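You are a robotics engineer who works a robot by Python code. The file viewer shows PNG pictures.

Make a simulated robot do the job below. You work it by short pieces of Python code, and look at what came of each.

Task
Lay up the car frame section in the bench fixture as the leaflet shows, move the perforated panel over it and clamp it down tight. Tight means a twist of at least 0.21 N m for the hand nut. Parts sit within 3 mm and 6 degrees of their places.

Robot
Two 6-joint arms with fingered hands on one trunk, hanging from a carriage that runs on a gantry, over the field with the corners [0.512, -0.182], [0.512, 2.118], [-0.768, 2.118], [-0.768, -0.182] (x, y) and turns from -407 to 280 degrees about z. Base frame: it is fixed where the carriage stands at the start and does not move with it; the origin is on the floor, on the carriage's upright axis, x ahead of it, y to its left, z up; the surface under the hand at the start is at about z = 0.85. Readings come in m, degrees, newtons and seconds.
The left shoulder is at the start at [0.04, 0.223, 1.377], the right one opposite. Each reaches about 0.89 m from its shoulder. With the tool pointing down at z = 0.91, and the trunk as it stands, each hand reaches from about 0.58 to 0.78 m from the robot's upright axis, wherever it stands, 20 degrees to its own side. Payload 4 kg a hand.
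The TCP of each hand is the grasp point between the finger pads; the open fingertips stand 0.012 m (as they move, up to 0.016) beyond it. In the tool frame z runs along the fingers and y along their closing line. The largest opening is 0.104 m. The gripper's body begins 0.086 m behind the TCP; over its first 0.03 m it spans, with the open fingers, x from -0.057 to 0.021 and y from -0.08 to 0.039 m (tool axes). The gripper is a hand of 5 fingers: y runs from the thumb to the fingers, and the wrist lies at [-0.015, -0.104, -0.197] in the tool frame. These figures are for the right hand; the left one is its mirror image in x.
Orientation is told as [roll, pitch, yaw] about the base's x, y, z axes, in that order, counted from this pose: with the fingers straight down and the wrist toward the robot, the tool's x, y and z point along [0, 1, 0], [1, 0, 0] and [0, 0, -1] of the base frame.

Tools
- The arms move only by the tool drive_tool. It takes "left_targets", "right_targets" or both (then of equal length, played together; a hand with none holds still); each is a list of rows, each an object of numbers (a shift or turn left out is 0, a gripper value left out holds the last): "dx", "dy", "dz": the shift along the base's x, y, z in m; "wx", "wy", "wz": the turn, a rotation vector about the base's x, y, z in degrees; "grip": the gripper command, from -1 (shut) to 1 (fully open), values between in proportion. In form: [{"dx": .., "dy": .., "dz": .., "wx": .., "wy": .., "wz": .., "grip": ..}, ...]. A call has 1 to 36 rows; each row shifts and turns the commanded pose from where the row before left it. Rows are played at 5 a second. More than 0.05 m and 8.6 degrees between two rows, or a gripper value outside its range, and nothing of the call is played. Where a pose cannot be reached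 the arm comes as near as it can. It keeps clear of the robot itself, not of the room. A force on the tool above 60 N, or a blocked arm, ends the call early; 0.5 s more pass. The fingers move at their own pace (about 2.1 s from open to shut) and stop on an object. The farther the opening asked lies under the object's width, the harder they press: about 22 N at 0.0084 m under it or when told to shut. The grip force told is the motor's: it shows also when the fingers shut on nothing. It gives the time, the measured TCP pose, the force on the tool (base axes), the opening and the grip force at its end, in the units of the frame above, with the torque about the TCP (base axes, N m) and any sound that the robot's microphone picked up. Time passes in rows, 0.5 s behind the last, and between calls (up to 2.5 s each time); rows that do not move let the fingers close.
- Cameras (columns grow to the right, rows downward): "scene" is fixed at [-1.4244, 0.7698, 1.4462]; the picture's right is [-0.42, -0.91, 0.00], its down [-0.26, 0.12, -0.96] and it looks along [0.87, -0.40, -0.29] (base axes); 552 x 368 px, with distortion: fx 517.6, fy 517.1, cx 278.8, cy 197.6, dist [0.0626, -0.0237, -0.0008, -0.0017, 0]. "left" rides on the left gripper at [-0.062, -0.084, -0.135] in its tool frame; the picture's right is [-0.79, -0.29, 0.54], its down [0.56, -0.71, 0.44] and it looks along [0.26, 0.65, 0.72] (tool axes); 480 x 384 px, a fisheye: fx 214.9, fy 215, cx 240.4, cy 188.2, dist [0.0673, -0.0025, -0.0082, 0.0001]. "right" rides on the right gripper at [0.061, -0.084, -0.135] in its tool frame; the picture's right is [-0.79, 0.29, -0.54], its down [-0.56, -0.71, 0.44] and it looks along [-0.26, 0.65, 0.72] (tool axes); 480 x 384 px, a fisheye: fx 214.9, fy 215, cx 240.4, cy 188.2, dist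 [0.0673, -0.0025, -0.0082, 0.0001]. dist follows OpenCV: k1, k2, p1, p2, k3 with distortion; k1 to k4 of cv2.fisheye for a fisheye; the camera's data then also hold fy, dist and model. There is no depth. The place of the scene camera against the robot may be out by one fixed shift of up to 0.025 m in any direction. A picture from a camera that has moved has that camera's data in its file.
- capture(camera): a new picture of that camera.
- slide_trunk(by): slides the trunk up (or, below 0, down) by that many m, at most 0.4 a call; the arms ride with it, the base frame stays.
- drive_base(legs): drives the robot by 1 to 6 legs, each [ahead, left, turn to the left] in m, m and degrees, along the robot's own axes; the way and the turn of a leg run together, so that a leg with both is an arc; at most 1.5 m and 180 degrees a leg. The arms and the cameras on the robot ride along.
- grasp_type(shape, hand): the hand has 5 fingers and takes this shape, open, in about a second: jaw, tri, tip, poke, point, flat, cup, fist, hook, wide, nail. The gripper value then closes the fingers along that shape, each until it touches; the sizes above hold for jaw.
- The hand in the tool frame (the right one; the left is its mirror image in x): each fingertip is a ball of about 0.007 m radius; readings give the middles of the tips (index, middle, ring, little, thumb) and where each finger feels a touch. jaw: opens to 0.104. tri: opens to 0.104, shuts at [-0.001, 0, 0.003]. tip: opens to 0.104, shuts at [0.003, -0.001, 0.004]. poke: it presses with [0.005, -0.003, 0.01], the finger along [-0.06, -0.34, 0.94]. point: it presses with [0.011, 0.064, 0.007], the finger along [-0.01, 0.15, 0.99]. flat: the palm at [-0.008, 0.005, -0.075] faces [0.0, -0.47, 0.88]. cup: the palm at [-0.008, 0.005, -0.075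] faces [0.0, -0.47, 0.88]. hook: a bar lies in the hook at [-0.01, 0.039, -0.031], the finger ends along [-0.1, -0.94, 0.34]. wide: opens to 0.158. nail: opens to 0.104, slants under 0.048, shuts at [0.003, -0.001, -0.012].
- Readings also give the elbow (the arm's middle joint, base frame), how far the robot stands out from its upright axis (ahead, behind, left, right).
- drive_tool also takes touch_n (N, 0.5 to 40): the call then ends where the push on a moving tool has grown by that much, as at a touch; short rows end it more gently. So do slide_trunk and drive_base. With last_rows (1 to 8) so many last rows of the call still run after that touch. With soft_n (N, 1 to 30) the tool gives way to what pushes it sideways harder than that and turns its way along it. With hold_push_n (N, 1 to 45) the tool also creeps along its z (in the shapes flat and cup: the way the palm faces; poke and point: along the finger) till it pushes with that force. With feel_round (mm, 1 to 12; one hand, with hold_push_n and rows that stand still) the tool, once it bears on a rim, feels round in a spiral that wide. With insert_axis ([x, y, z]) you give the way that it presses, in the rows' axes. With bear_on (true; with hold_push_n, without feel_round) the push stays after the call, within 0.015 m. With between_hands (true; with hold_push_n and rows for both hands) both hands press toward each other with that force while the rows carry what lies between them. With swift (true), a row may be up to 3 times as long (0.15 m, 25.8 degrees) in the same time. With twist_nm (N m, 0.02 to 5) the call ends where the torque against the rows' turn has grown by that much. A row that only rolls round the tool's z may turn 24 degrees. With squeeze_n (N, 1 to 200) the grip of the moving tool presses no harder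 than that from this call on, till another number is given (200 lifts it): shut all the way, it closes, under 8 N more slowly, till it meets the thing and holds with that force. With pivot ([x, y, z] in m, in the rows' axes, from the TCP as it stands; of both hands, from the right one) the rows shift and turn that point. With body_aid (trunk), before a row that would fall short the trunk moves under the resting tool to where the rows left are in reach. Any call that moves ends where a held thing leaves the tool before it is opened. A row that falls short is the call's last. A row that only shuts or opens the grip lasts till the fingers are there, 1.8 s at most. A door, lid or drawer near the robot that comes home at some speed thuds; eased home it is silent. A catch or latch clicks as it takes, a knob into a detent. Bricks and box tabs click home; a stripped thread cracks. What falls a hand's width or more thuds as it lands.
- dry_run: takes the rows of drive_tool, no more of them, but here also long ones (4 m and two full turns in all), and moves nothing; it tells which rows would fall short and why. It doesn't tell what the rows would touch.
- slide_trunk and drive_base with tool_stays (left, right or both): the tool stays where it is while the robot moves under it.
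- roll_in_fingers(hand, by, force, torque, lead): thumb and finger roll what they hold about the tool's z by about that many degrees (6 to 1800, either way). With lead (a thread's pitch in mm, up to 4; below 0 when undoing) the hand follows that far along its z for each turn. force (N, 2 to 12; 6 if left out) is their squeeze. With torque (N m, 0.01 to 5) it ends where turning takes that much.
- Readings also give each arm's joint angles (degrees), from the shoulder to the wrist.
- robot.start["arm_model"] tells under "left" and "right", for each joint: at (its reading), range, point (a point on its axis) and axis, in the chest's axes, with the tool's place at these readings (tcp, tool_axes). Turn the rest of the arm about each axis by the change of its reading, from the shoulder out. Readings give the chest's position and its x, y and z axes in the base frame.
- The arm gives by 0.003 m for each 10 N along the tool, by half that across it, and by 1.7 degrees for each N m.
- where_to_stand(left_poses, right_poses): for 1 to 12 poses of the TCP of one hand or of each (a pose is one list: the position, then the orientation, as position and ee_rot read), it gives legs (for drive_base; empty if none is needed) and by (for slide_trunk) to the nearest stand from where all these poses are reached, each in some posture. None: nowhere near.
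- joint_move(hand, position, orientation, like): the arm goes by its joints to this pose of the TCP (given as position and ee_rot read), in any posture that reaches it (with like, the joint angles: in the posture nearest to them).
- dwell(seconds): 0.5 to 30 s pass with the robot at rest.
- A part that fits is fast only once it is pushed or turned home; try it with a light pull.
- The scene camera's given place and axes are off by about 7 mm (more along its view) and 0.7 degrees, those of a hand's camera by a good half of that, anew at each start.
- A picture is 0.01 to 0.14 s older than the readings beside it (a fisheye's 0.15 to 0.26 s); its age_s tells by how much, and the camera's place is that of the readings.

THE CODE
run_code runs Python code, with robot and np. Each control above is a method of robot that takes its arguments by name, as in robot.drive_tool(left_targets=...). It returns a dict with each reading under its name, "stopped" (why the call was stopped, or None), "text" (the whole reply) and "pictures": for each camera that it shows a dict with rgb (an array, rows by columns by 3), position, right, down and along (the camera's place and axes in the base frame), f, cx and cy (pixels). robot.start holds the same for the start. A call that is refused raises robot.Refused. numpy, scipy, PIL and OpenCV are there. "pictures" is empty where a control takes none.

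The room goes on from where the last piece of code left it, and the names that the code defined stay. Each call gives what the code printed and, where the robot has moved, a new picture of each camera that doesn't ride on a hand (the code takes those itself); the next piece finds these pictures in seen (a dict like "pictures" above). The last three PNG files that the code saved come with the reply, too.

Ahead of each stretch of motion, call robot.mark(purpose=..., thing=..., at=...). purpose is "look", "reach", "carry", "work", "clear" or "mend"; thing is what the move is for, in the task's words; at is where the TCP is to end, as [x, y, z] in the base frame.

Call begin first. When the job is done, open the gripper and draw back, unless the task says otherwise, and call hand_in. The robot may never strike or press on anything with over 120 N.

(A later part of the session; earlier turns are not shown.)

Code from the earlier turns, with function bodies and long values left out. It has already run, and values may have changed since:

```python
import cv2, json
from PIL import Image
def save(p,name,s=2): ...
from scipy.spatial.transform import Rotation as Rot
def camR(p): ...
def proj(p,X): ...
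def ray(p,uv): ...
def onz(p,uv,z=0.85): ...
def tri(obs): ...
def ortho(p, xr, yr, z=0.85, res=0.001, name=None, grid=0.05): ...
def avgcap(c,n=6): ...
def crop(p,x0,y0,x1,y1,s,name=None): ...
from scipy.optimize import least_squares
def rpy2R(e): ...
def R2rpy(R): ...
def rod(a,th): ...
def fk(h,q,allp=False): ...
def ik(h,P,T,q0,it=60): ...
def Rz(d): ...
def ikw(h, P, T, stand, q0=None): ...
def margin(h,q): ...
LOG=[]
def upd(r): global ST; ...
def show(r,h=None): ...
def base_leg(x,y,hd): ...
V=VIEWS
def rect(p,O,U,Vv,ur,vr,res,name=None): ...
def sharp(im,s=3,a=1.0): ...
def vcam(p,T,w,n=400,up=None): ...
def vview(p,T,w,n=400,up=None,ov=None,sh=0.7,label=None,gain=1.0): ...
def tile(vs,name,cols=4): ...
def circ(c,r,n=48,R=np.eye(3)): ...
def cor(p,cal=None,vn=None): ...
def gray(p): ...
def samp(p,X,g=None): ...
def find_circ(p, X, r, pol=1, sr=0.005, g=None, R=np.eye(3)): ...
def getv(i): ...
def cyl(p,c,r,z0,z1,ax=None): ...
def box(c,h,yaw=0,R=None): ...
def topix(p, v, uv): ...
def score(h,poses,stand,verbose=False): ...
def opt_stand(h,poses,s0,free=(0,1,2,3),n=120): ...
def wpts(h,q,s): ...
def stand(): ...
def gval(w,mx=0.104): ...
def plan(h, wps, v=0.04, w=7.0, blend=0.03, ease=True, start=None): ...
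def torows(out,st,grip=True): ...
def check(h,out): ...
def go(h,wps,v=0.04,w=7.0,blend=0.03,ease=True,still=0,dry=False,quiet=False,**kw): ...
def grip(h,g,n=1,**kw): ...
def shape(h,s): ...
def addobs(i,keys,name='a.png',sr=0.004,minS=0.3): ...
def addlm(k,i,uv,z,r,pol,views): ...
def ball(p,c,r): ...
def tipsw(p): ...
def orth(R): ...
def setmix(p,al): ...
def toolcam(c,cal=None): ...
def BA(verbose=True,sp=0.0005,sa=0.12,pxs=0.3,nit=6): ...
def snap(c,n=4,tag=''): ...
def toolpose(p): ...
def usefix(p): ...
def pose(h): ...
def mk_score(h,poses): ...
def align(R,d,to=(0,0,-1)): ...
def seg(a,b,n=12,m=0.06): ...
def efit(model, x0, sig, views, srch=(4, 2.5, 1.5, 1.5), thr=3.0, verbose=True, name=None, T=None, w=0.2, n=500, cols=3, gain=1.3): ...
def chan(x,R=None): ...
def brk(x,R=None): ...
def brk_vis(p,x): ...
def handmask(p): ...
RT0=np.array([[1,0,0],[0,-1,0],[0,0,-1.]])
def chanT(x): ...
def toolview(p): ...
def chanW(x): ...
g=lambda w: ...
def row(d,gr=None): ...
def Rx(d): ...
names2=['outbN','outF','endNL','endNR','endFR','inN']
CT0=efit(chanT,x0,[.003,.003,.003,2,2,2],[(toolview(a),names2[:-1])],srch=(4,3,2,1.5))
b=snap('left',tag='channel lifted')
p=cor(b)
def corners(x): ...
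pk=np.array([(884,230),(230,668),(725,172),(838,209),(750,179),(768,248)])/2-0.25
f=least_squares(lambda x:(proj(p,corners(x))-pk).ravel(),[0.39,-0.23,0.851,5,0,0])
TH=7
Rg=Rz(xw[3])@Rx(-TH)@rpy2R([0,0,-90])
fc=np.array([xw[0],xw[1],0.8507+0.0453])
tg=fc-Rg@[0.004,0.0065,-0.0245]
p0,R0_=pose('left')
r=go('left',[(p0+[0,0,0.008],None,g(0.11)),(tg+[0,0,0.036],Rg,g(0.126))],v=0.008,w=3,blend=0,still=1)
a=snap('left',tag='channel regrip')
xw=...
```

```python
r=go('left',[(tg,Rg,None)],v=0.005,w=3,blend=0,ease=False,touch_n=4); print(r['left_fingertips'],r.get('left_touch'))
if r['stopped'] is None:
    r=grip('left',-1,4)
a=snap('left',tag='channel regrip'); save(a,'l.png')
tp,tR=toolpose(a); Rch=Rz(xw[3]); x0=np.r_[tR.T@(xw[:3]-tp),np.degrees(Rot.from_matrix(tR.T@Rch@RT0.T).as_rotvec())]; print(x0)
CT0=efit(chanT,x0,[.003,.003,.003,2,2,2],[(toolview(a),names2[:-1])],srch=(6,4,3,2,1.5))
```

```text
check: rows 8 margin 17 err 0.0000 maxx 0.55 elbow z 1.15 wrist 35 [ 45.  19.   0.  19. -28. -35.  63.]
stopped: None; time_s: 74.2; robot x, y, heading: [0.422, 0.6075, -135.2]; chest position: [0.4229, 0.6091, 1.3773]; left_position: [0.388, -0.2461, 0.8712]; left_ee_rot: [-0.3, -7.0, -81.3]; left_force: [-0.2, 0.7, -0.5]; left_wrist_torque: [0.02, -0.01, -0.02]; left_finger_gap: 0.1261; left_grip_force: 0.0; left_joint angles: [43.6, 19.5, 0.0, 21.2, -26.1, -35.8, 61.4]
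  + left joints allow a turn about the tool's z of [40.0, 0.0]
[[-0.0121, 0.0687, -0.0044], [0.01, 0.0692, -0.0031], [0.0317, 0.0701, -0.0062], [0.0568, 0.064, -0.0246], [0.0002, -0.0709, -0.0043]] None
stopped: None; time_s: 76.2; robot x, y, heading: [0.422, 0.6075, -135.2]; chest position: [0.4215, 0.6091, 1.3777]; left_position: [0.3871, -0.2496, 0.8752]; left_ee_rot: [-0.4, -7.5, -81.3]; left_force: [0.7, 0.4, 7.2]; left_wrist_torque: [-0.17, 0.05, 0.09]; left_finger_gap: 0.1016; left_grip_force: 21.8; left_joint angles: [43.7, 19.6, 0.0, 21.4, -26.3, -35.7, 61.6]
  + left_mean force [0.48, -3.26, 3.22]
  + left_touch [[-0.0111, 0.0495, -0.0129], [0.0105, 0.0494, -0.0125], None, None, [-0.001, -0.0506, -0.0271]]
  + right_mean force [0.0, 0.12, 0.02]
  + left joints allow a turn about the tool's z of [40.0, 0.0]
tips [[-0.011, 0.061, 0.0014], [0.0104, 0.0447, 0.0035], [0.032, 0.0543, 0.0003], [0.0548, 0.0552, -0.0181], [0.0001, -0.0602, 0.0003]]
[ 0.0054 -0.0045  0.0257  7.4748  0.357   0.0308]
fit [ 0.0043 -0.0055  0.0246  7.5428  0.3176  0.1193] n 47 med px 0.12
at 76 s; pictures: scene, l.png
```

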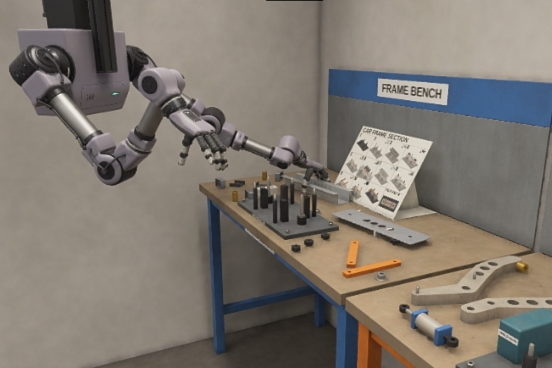

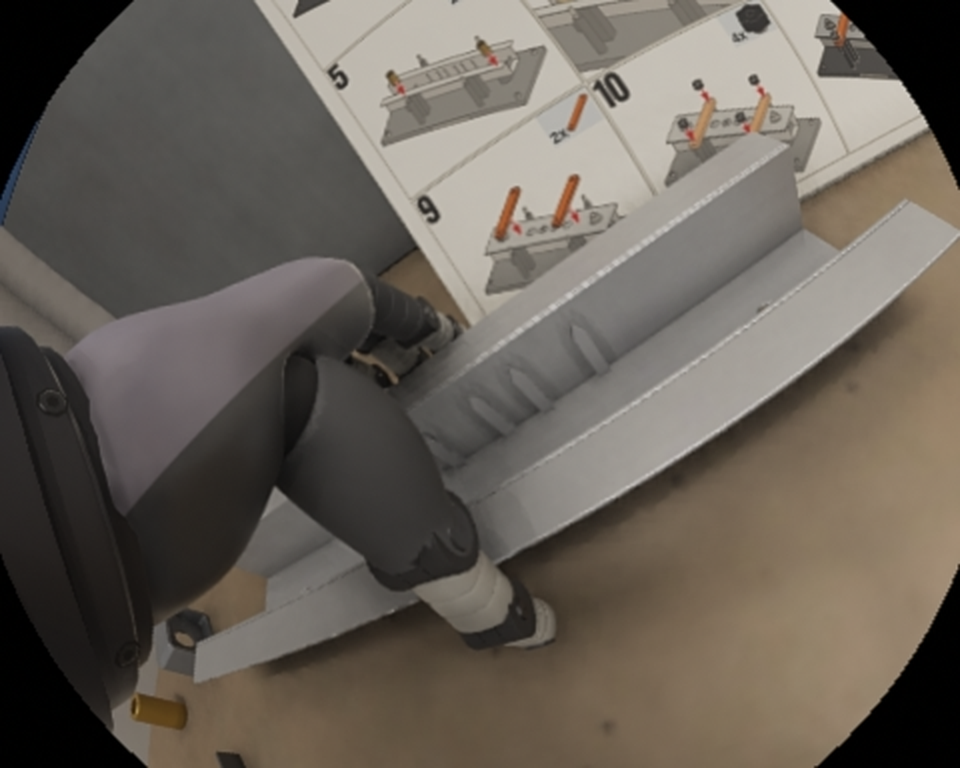

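```python
rows=[dict(dz=0.004,dy=0.002)]+[dict(dy=0.008,wz=-1.3,dz=0.0005)]*5+[dict(dx=0)]*2
r=upd(robot.drive_tool(left_targets=rows)); show(r,'left'); print(r['left_fingertips'])
b=snap('left',tag='channel slid'); CT1=efit(chanT,CT0,[.003,.003,.003,2,2,2],[(toolview(b),names2[:-1])],srch=(6,4,3,2,1.5))
if r['stopped'] is None:
    r=upd(robot.drive_tool(left_targets=[dict(dz=0.003)]*3+[dict(dx=0)]*3)); show(r,'left'); print(r['left_fingertips'])
    b=snap('left',tag='channel test'); CT=efit(chanT,CT1,[.003,.003,.003,2,2,2],[(toolview(b),names2[:-1])],srch=(6,4,3,2,1.5))
save(b,'l.png')
```

```text
stopped: None; time_s: 78.0; robot x, y, heading: [0.422, 0.6075, -135.2]; chest position: [0.4214, 0.6093, 1.3776]; left_position: [0.3877, -0.2051, 0.8797]; left_ee_rot: [-0.9, -7.9, -87.6]; left_force: [0.4, -3.3, 2.7]; left_wrist_torque: [-0.51, 0.22, 0.08]; left_finger_gap: 0.0904; left_grip_force: 21.9; left_joint angles: [26.7, 20.3, 0.0, 52.3, -14.8, -46.5, 50.9]
  + left_mean force [0.03, -2.76, 2.76]
  + left_touch [[-0.0113, 0.053, -0.009], [0.0106, 0.0519, -0.0062], [0.0303, 0.0528, -0.0077], [0.0542, 0.0493, -0.0103], [-0.0012, -0.0461, -0.0241]]
  + right_mean force [-0.59, -0.22, 0.04]
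  + left joints allow a turn about the tool's z of [70.0, -40.0]
[[-0.0103, 0.0631, 0.0006], [0.01, 0.0474, 0.0038], [0.0308, 0.0546, -0.0007], [0.0545, 0.0497, -0.0154], [-0.0006, -0.0539, 0.0014]]
fit [-0.008   0.0037  0.0293  3.3626  4.6811 -2.5681] n 51 med px 0.13
stopped: None; time_s: 79.7; robot x, y, heading: [0.422, 0.6075, -135.2]; chest position: [0.4209, 0.6103, 1.3764]; left_position: [0.3895, -0.2019, 0.8813]; left_ee_rot: [-0.6, -6.8, -87.7]; left_force: [-0.3, 0.0, -9.6]; left_wrist_torque: [-0.02, 0.11, 0.02]; left_finger_gap: 0.0903; left_grip_force: 22.1; left_joint angles: [26.7, 20.6, 0.0, 53.7, -13.2, -48.5, 49.5]
  + left_mean force [-0.35, -0.37, -9.54]
  + left_touch [[-0.0112, 0.0523, -0.0068], [0.0099, 0.0508, -0.0048], [0.0313, 0.0513, -0.0056], [0.0532, 0.0439, -0.0078], [-0.0002, -0.0474, -0.0228]]
  + right_mean force [-0.21, -0.33, 0.07]
  + left joints allow a turn about the tool's z of [70.0, -50.0]
[[-0.0108, 0.0594, 0.003], [0.0105, 0.0486, 0.0045], [0.0309, 0.0547, 0.0012], [0.0527, 0.0447, -0.013], [0.0012, -0.0553, 0.0022]]
fit [-0.0045 -0.      0.031   5.9275  3.5747 -1.8567] n 50 med px 0.11
at 80 s; pictures: scene, l.png
```

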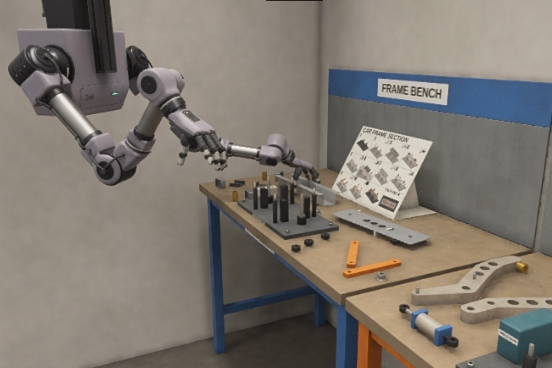

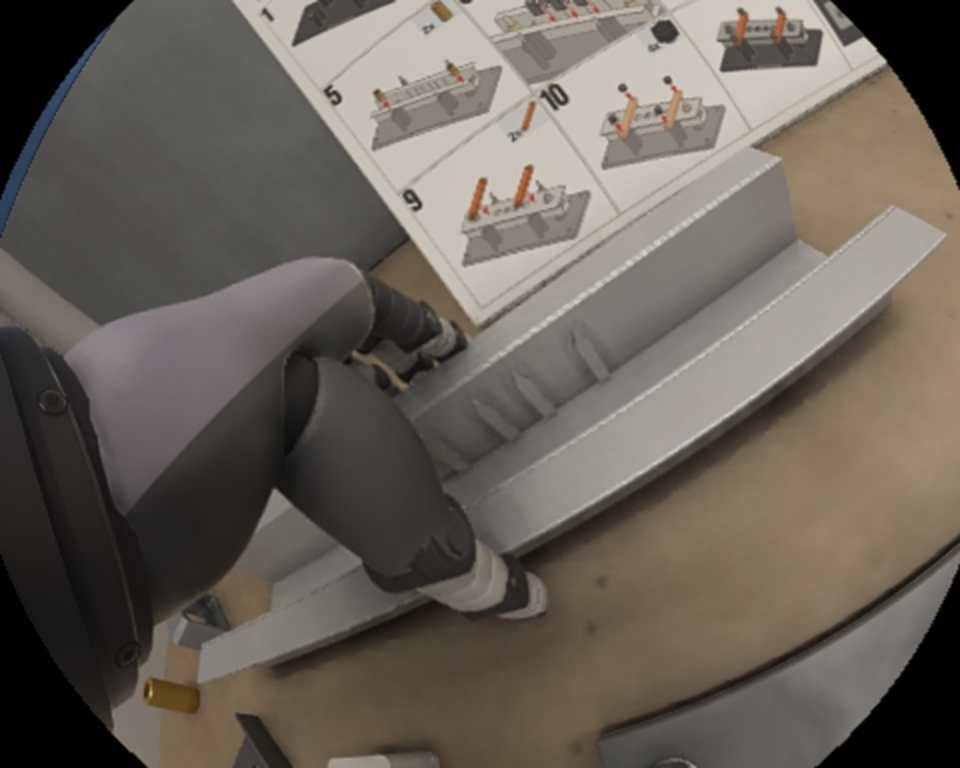

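```python
def cornersT(x,pts):
    R=Rot.from_rotvec(np.radians(x[3:6])).as_matrix()@RT0; return np.array(x[:3])+np.array(pts)@R.T
CP=[[-.18,.05,.0465],[.18,.05,.0465],[-.18,-.05,.0465],[-.18,.0275,.0465],[-.18,-.0275,.0465],[-.18,-.0275,.002]]
q=toolview(b); pk=np.array([(946,236),(199,682),(752,148),(893,207),(781,160),(796,240)])/2-0.25
f=least_squares(lambda x:(proj(q,cornersT(x,CP))-pk).ravel(),CT0); print(f.x,f.fun.round(1))
def chanT(x):
    R=Rot.from_rotvec(np.radians(x[3:6])).as_matrix()@RT0; M=chan([x[0],x[1],x[2],0,0.36,0.1,0.0463,0.055,0.27],R); P=lambda a,b,h:np.array(x[:3])+R@np.array([a,b,h])
    M['wallR']=seg(P(-.18,-.0275,0.002),P(-.18,-.0275,0.0463),8,0.15); M['floorR']=seg(P(-.18,-.0275,0.002),P(-.18,-.01,0.002),5,0.2)
    M['botN']=seg(P(-.18,.0295,0),P(.18,.0295,0),30,0.03)
    return M
names3=['outbN','outF','endNL','endNR','endFR','wallR','floorR']
CT=efit(chanT,f.x,[.003,.003,.003,2,2,2],[(q,names3)],srch=(3,2,1.5))
def drawraw(p,q,M,names,name,s=3):
    im=cv2.resize(p['rgb'],None,fx=s,fy=s,interpolation=cv2.INTER_CUBIC)
    for k in names:
        c=M[k] if isinstance(k,str) else k
        cv2.polylines(im,[np.round(((proj(q,c)+0.5)*s-0.5)*16).astype(np.int32)],False,(0,255,0),1,cv2.LINE_AA,4)
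    Image.fromarray(im).save(name)
r=upd(robot.dwell(seconds=2)); show(r,'left'); print(r['left_fingertips'])
c=snap('left',tag='channel test'); q=toolview(c); CT2=efit(chanT,CT,[.003,.003,.003,2,2,2],[(q,names3)],srch=(4,3,2,1.5))
drawraw(c,q,chanT(CT2),names3,'a.png')
```

```text
[ 0.0025 -0.004   0.032   9.2946  1.5705 -0.9725] [-0.3  0.  -0.1  0.  -1.6 -0.2 -0.3  0.1  1.6  0.1  0.7 -0.1]
fit [ 0.0044 -0.0046  0.0305  9.9316  0.93   -0.773 ] n 65 med px 0.11
stopped: None; time_s: 81.7; robot x, y, heading: [0.422, 0.6075, -135.2]; chest position: [0.4209, 0.6103, 1.3765]; left_position: [0.3881, -0.2027, 0.8818]; left_ee_rot: [-0.6, -6.8, -87.8]; left_force: [0.1, 0.6, -9.7]; left_wrist_torque: [-0.05, 0.06, -0.02]; left_finger_gap: 0.0904; left_grip_force: 22.2; left_joint angles: [26.9, 20.5, 0.0, 53.5, -13.3, -48.4, 49.4]
  + left_mean force [-0.03, 0.12, -10.22]
  + left_touch [[-0.0113, 0.0518, -0.0057], [0.0102, 0.0504, -0.005], [0.0308, 0.0508, -0.0059], [0.0531, 0.0437, -0.008], [-0.0026, -0.0469, -0.0228]]
  + right_mean force [0.03, -0.1, 0.03]
[[-0.0108, 0.0572, 0.0035], [0.0105, 0.0486, 0.0045], [0.0309, 0.0547, 0.0012], [0.0527, 0.0447, -0.013], [-0.0016, -0.0553, 0.0018]]
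fit [ 0.0042 -0.0045  0.0306  9.7602  0.9387 -1.0789] n 64 med px 0.11
at 82 s; pictures: scene, a.png
```

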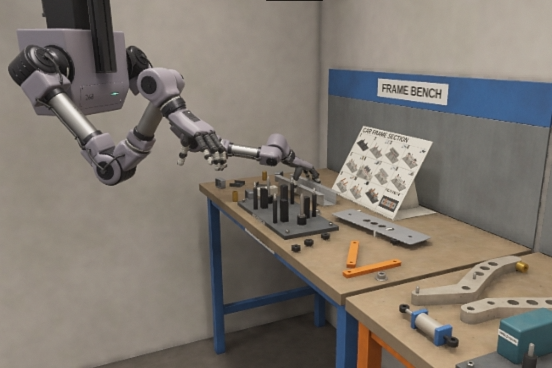

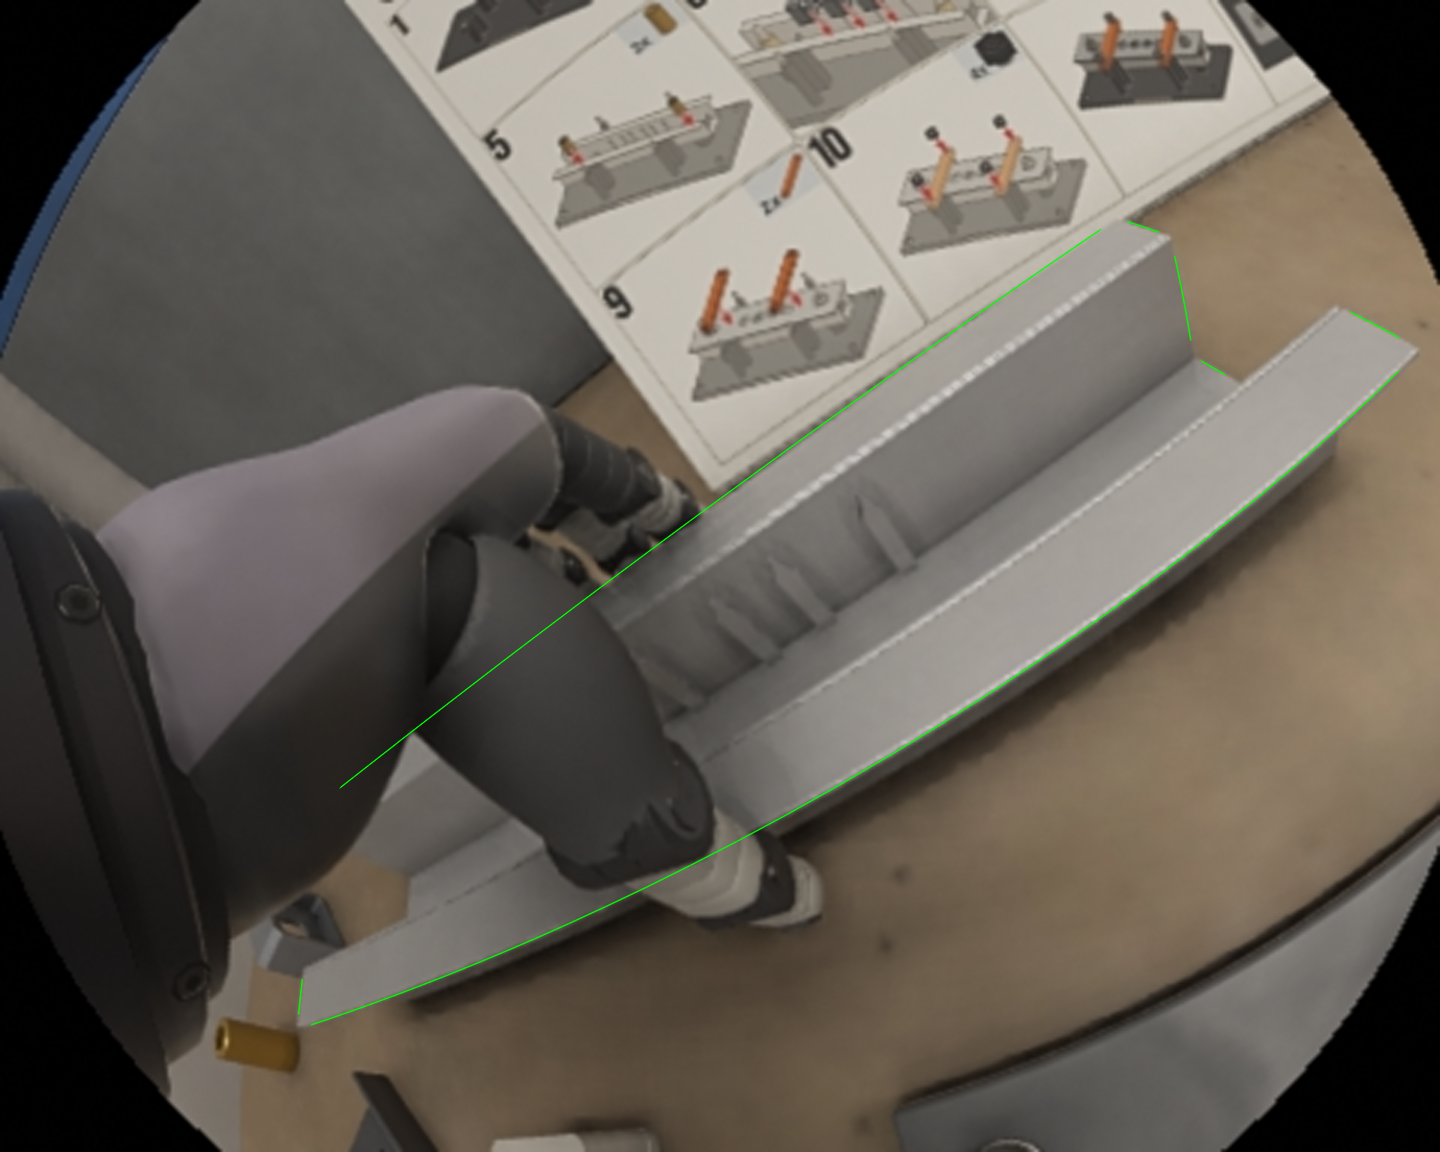

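```python
r=upd(robot.drive_tool(left_targets=[dict(dz=0.002)]+[dict(dz=0.003)]*4+[dict(dz=0.002)]+[dict(dx=0)]*3)); show(r,'left'); print(r['left_fingertips'])
c=snap('left',tag='channel test'); q=toolview(c); CT3=efit(chanT,CT2,[.003,.003,.003,2,2,2],[(q,names3)],srch=(5,3,2,1.5))
drawraw(c,q,chanT(CT3),names3,'a.png',2)
```

```text
stopped: None; time_s: 84.7; robot x, y, heading: [0.422, 0.6075, -135.2]; chest position: [0.4209, 0.6103, 1.3765]; left_position: [0.3885, -0.204, 0.9019]; left_ee_rot: [-0.3, -6.7, -87.6]; left_force: [-0.1, -0.5, -10.7]; left_wrist_torque: [-0.05, 0.17, 0.0]; left_finger_gap: 0.0905; left_grip_force: 21.6; left_joint angles: [26.5, 21.2, 0.0, 57.8, -11.7, -52.6, 47.8]
  + left_mean force [-0.05, 0.14, -10.64]
  + left_touch [[-0.0108, 0.0499, 0.0002], [0.009, 0.049, 0.0], [0.0312, 0.0496, -0.0035], None, [-0.0009, -0.0483, -0.0221]]
  + right_mean force [0.02, 0.26, -0.04]
  + left joints allow a turn about the tool's z of [80.0, -50.0]
[[-0.0111, 0.0563, 0.0036], [0.0098, 0.0498, 0.0051], [0.0318, 0.0536, 0.0013], [0.0535, 0.0457, -0.0135], [-0.0002, -0.0543, 0.0016]]
fit [ 0.0092  0.0057  0.0485  5.4128 -5.3978  3.4805] n 43 med px 0.14
at 85 s; pictures: scene, a.png
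```

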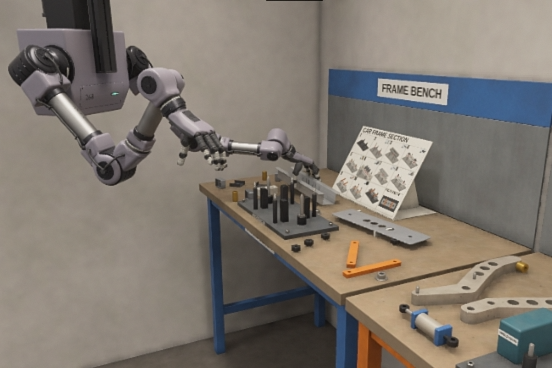

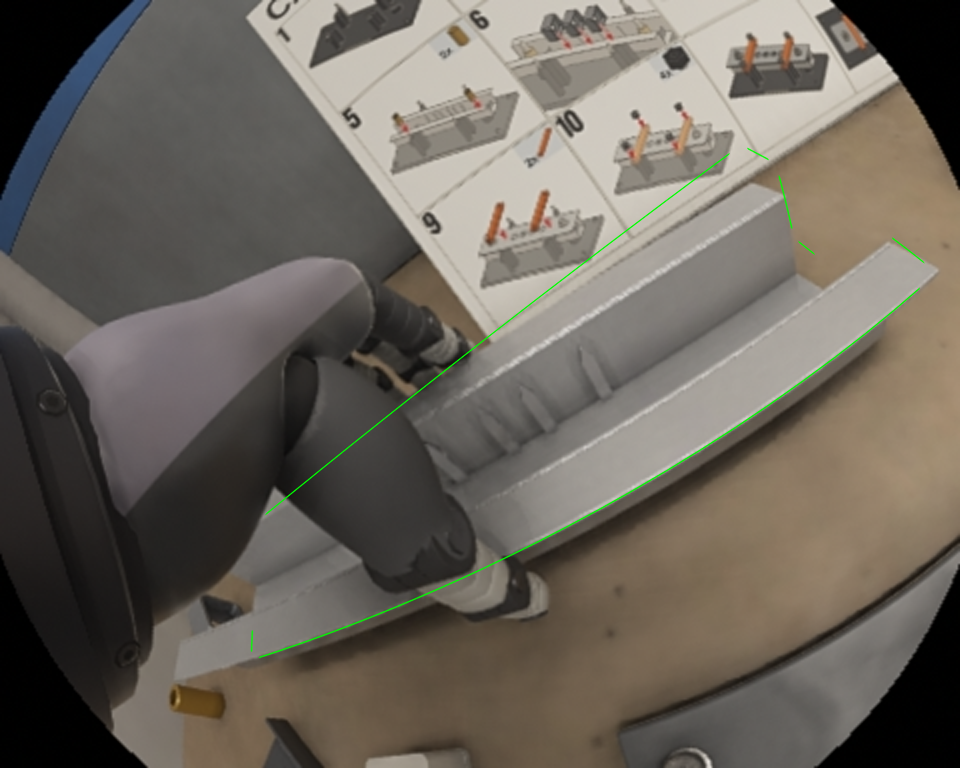

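```python
robot.mark(purpose='mend',thing='hat channel',at=[0.525,-0.2,0.93])
r=upd(robot.drive_tool(left_targets=[dict(dz=-0.003)]+[dict(dz=-0.004)]*4+[dict(dz=-0.003),dict(dz=-0.002),dict(dx=0)])); show(r,'left')
r=grip('left',g(0.14),1)
a=snap('left',tag='channel down'); addobs(a['id'],['sp3','sp4','slvA'],None); BA(False); usefix(a); save(a,'l.png')
print(mk_score('left',[(0.527,-0.2,0.865,-88),(0.527,-0.2,1.0,-88),(0.527,-0.2,0.93,-88)])([0.38,0.45,-88,1.3775],True))
print(mk_score('right',[(0.255,-0.21,0.865,-88),(0.255,-0.21,1.0,-88)])([0.38,0.45,-88,1.3775],True))
```

```text
stopped: None; time_s: 86.8; robot x, y, heading: [0.422, 0.6075, -135.2]; chest position: [0.4209, 0.6098, 1.3765]; left_position: [0.3886, -0.2056, 0.8839]; left_ee_rot: [-0.1, -7.3, -87.9]; left_force: [0.4, 2.9, 0.9]; left_wrist_torque: [-0.23, 0.04, -0.01]; left_finger_gap: 0.0916; left_grip_force: 22.1; left_joint angles: [27.2, 20.4, 0.0, 53.0, -14.2, -48.3, 49.6]
  + left_touch [[-0.0118, 0.0507, -0.0039], [0.0102, 0.0502, -0.0025], [0.0309, 0.0501, -0.0033], None, [0.0, -0.0467, -0.0233]]
  + left joints allow a turn about the tool's z of [70.0, -50.0]
stopped: None; time_s: 90.9; robot x, y, heading: [0.422, 0.6075, -135.2]; chest position: [0.4226, 0.6096, 1.3766]; left_position: [0.3893, -0.2025, 0.8848]; left_ee_rot: [-0.2, -7.0, -88.0]; left_force: [-0.4, 0.5, -1.1]; left_wrist_torque: [-0.01, 0.04, 0.01]; left_finger_gap: 0.1402; left_grip_force: 0.0; left_joint angles: [26.5, 20.6, 0.0, 54.7, -13.3, -49.4, 49.1]
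  + left_mean force [0.48, 0.5, -0.22]
  + right_mean force [0.11, 0.13, 0.14]
  + left joints allow a turn about the tool's z of [70.0, -50.0]
tips [[-0.013, 0.0766, -0.0091], [0.0103, 0.077, -0.0082], [0.0332, 0.0771, -0.0104], [0.0587, 0.0698, -0.0292], [0.0001, -0.0774, -0.0096]]
left [ 2.65  1.41 -0.54  0.31  0.32 -0.07] sd [0.46 0.46 0.67 0.06 0.06 0.05]
right [ 1.87  1.56  3.77 -0.03 -0.02 -0.11] sd [0.95 0.89 1.19 0.14 0.16 0.1 ]
v 32 [-0.43  0.01  0.09  0.01 -0.05  0.02] n 3 rms 0.12 []
v 38 [-0.58 -0.31 -0.14 -0.03  0.05  0.09] n 3 rms 0.12 []
bossL [0.306  0.0027 0.8949] [0.4 0.4 1. ] 5
bossR [0.0362 0.0025 0.8949] [0.5 0.6 1. ] 4
sp1 [0.569  0.0209 0.8506] [0.5 0.5 0.9] 6
true pose [ 0.3877 -0.2033  0.8852] [ -0.2247  -7.0325 -87.8579] read [0.3893, -0.2025, 0.8848] [-0.2, -7.0, -88.0]
(0.527, -0.2, 0.865, -88) 7.9 [ 32. -15.   0.  53. -20. -49.  12.] elbow [0.52 0.22 1.11]
(0.527, -0.2, 1.0, -88) 4.4 [ 34. -19.   0.  74. -20. -72.   5.] elbow [0.5  0.21 1.12]
(0.527, -0.2, 0.93, -88) 6.1 [ 31. -17.   0.  65. -19. -61.   8.] elbow [0.51 0.22 1.11]
-2.484791291519037
(0.255, -0.21, 0.865, -88) 10.2 [ 31. -13.   0.  54. -17. -50.  10.] elbow [0.24 0.21 1.11]
(0.255, -0.21, 1.0, -88) 7.2 [ 33. -16.   0.  76. -17. -73.   4.] elbow [0.26 0.2  1.12]
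-6.248355477369687
at 91 s; pictures: scene, l.png
```

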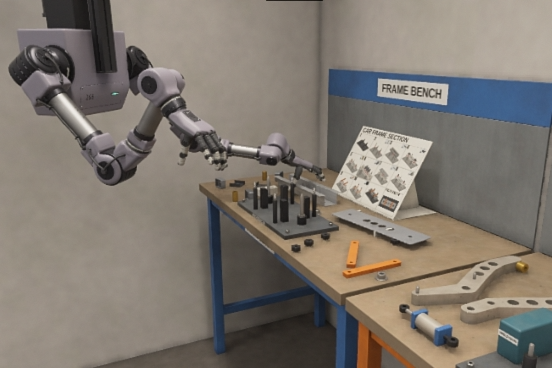

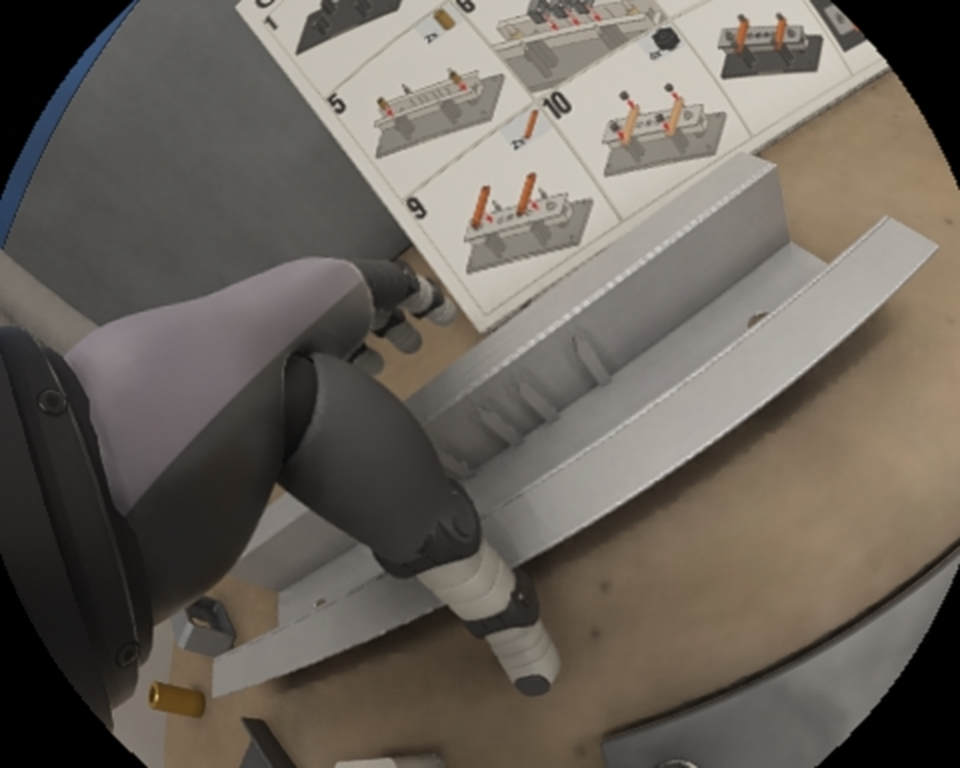

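```python
def chanW(x):
    R=Rz(x[3])@Rot.from_euler('xy',[x[4],x[5]],degrees=True).as_matrix(); M=chan([x[0],x[1],x[2],0,0.36,0.1,0.0463,0.055,0.27],R); P=lambda a,b,h:np.array(x[:3])+R@np.array([a,b,h])
    for e,en in((1,'L'),(-1,'R')):
        M['wall'+en]=seg(P(e*.18,-.0275,0.002),P(e*.18,-.0275,0.0463),8,0.15); M['floorf'+en]=seg(P(e*.18,-.0275,0.002),P(e*.18,-.01,0.002),5,0.2)
    return M
p=cor(a); pk=np.array([(937,246),(213,695),(748,153),(888,217),(775,165),(790,243)])/2-0.25
f=least_squares(lambda x:(proj(p,np.array([x[0],x[1],0.8506])+np.array(CP)@Rz(x[2]).T)-pk).ravel(),[0.39,-0.2,2]); print(f.x,f.fun.round(1))
xw=efit(chanW,[f.x[0],f.x[1],0.8506,f.x[2],0,0],[.003,.003,0.0003,2,0,0],[(p,['outbN','outF','endNL','endNR','endFR','wallR','floorfR'])],srch=(3,2,1.5))
def chan_grasps(x,TH=2,dz=0.0,off=0.139):
    Rg=Rz(x[3])@Rx(-TH)@rpy2R([0,0,-90]); out={}
    for h,s in(('left',1),('right',-1)):
        fc=np.array(x[:3])+Rz(x[3])@[s*off,0,0.0453]; out[h]=fc-Rg@[0,0.001,-0.030]+[0,0,dz]
    return out,Rg
G,Rg=chan_grasps(xw); print(G)
robot.mark(purpose='mend',thing='hat channel',at=[float(v) for v in G['left']])
p0,_=pose('left')
r=go('left',[(p0+[0,0,0.04],None,None),(G['left']+[0,0,0.075],Rg,None)],v=0.03,blend=0.01)
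c=xw[:2]+(Rz(xw[3])@[0,0.665,0])[:2]; print(c)
r=upd(robot.drive_base(legs=[base_leg(c[0],c[1],-90+xw[3])],tool_stays='left')); show(r)
```

```text
[ 0.3952 -0.2014  3.5646] [ 2.4  1.3 -2.5 -0.2 -3.8 -2.3 -0.1 -0.4  0.8 -1.1 -0.  -0.8]
fit [ 0.3937 -0.2022  0.8493  4.2326  0.      0.    ] n 75 med px 0.27
{'left': array([ 0.5323, -0.192 ,  0.8645]), 'right': array([ 0.2551, -0.2125,  0.8645])}
check: rows 8 margin 44 err 0.0000 maxx 0.66 elbow z 1.10 wrist 52 [  9.  42.   0.  78.  13. -61.  49.]
stopped: None; time_s: 92.9; robot x, y, heading: [0.422, 0.6075, -135.2]; chest position: [0.4225, 0.6096, 1.3766]; left_position: [0.5324, -0.1921, 0.9328]; left_ee_rot: [-0.2, -2.3, -85.9]; left_force: [0.8, 0.1, -0.5]; left_wrist_torque: [0.01, 0.01, 0.01]; left_finger_gap: 0.1401; left_grip_force: 0.1; left_joint angles: [8.4, 41.5, 0.0, 76.9, 12.8, -59.9, 48.6]
  + left joints allow a turn about the tool's z of [80.0, -80.0]
[0.3446 0.461 ]
stopped: None; time_s: 100.4; robot x, y, heading: [0.3436, 0.4586, -86.0]; chest position: [0.3436, 0.4613, 1.3772]; left_position: [0.5296, -0.1929, 0.9322]; left_ee_rot: [-0.2, -2.1, -85.8]; left_force: [0.2, 1.0, 0.0]; left_wrist_torque: [-0.02, 0.0, -0.01]; left_finger_gap: 0.1401; left_grip_force: 0.1; left_joint angles: [32.0, -15.1, 0.0, 64.4, -17.5, -58.3, 7.6]; right_position: [0.1271, -0.1189, 1.1508]; right_ee_rot: [0.0, 0.0, -86.0]; right_force: [0.8, -0.1, 0.9]; right_wrist_torque: [-0.04, -0.01, -0.03]; right_finger_gap: 0.1038; right_grip_force: 0.0; right_joint angles: [34.8, -2.5, 0.0, 110.9, -2.7, -108.7, -0.9]
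at 100 s; pictures: scene
```

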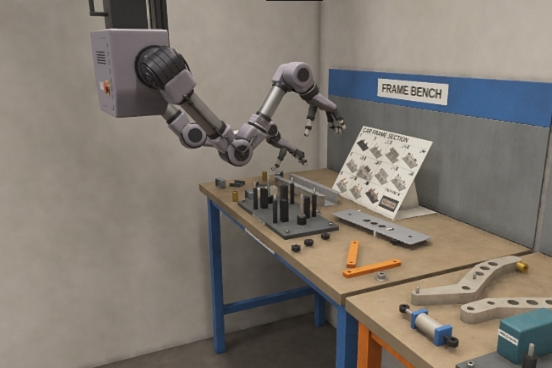

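```python
robot.mark(purpose='reach',thing='hat channel',at=[float(v) for v in G['right']])
b0=snap('right',tag='before channel')
shape('right','wide')
r=go('right',[(G['right']+[0,0,0.15],Rg,g(0.14)),(G['right']+[0,0,0.07],Rg,None)],v=0.035,blend=0.02)
a=snap('left',tag='two-hand above'); b=snap('right',tag='two-hand above'); save(a,'l.png'); save(b,'r.png'); save(b0,'a.png')
```

```text
tips [[0.0138, 0.0818, -0.015], [-0.0099, 0.0828, -0.0132], [-0.0346, 0.0835, -0.0165], [-0.0595, 0.0761, -0.0366], [0.0, -0.0838, -0.0137]]
check: rows 10 margin 6 err 0.0000 maxx 0.26 elbow z 1.11 wrist 59 [ 32. -15.   0.  65. -18. -59.   7.]
stopped: None; time_s: 103.9; robot x, y, heading: [0.3436, 0.4586, -86.0]; chest position: [0.3437, 0.4611, 1.3772]; right_position: [0.2551, -0.2117, 0.9363]; right_ee_rot: [0.0, -1.7, -85.8]; right_force: [-0.4, 0.9, 0.9]; right_wrist_torque: [0.01, -0.03, -0.01]; right_finger_gap: 0.1401; right_grip_force: 0.2; right_joint angles: [31.9, -15.4, 0.0, 65.4, -17.9, -59.5, 7.4]
  + right joints allow a turn about the tool's z of [0.0, -80.0]
at 104 s; pictures: scene, l.png, r.png, a.png
```

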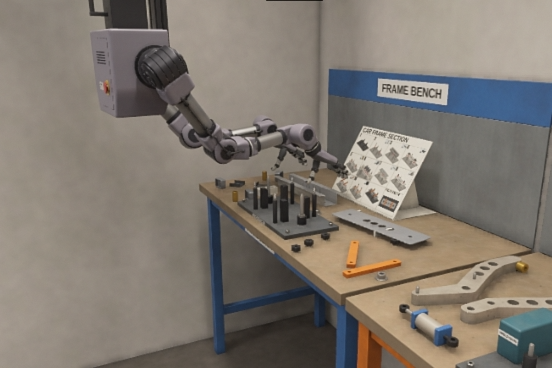

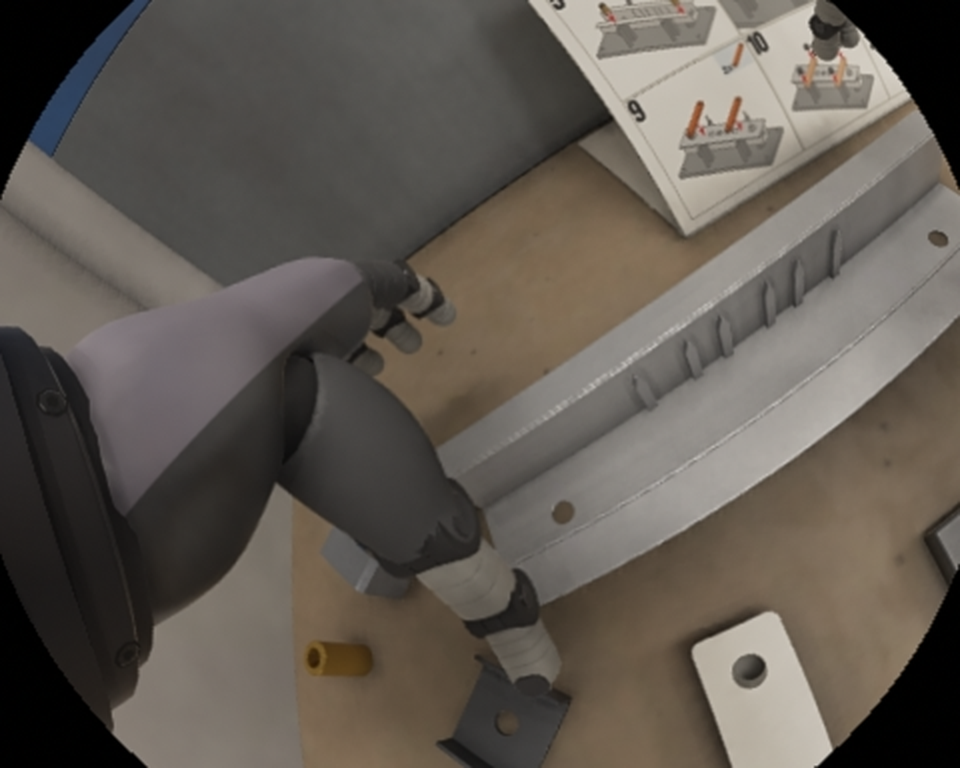

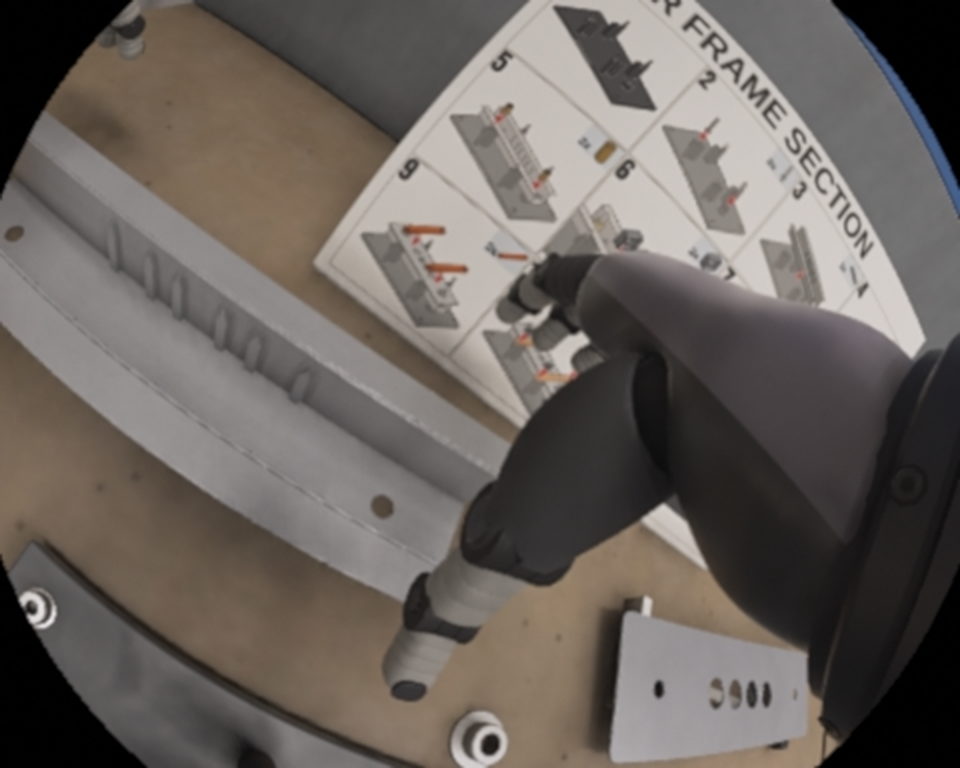

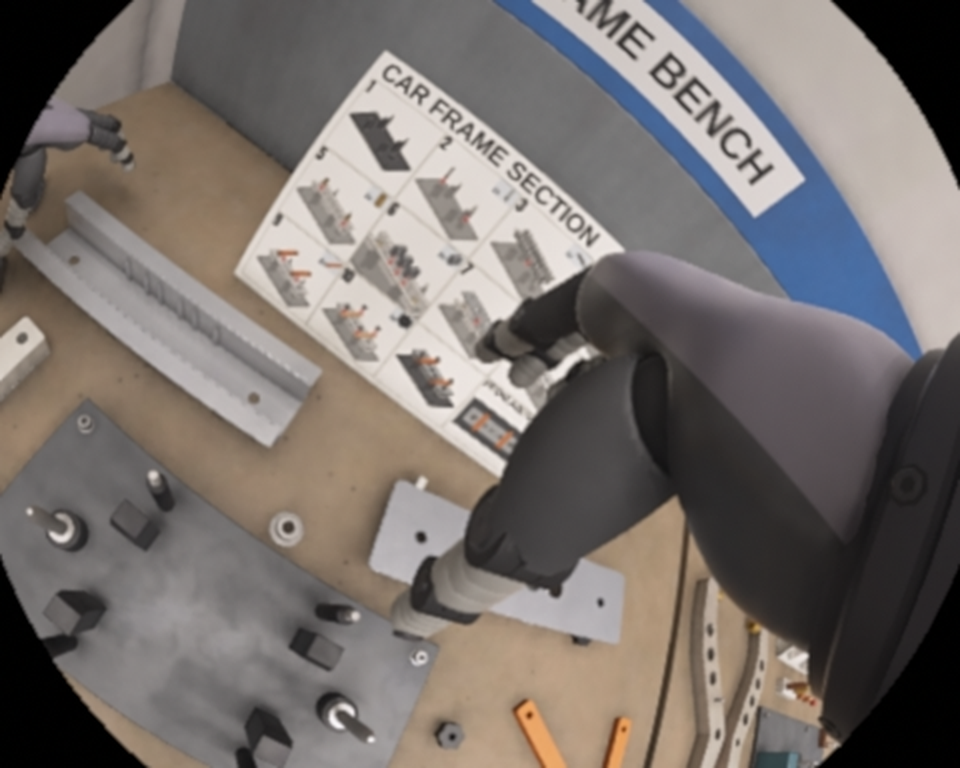

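```python
for p_ in V: p_['mask']=handmask(p_)
ts=addobs(b0['id'],['scrFL','scrFR','colA','panL','panR','nut1','barA1','barB1','sp3','sp4'],None)+addobs(a['id'],['brA','slvA','sp3','sp4'],None)+addobs(b['id'],['scrFL','colA','panL','sp3','sp4'],None)
ts+=addlm('sp7',a['id'],(441,352),0.8506,0.0018,1,[2,6,7,a['id'],b['id']])
ts+=addlm('sp8',b['id'],(526,623),0.8506,0.0018,1,[3,4,24,b['id']])
ts+=addlm('sp9',b['id'],(558,638),0.8506,0.0018,1,[3,4,24,b['id']])
tile(ts,'b.png',8)
BA(False); usefix(a); usefix(b)
xw=efit(chanW,[xw[0],xw[1],0.8506,xw[3],0,0],[.003,.003,0.0003,2,0,0],[(cor(a),['outbN','outF','holeL','holeR']),(cor(b),['outbN','outF','holeL','holeR']),(cor(b0),['outbN','outF','holeR','endNR','endFR','endFL'])],srch=(5,3,2,1.5),name='a.png',w=0.45,n=530)
```

```text
scrFL out
left [ 2.69  1.49 -0.5   0.31  0.31 -0.08] sd [0.44 0.44 0.59 0.06 0.06 0.05]
right [ 2.16  1.48  4.26 -0.01 -0.08 -0.18] sd [0.69 0.6  0.76 0.1  0.1  0.07]
v 40 [-0.02  0.09  0.1   0.01 -0.03 -0.03] n 5 rms 0.14 []
v 41 [ 0.08  0.18 -0.14  0.06  0.04  0.04] n 7 rms 0.13 []
bossL [0.306  0.0028 0.8949] [0.4 0.4 0.9] 5
bossR [0.0363 0.0026 0.8949] [0.4 0.5 0.9] 4
sp1 [0.569  0.0209 0.8505] [0.5 0.4 0.7] 6
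true pose [ 0.5293 -0.1936  0.9325] [ -0.1467  -2.083  -85.8186] read [0.5297, -0.1932, 0.9324] [-0.2, -2.1, -85.8]
true pose [ 0.2553 -0.212   0.9363] [ -0.1207  -1.6284 -85.8064] read [0.2551, -0.2117, 0.9363] [0.0, -1.7, -85.8]
fit [ 0.3935 -0.2014  0.8494  4.306   0.      0.    ] n 214 med px 0.10
at 104 s; pictures: b.png, a.png
```

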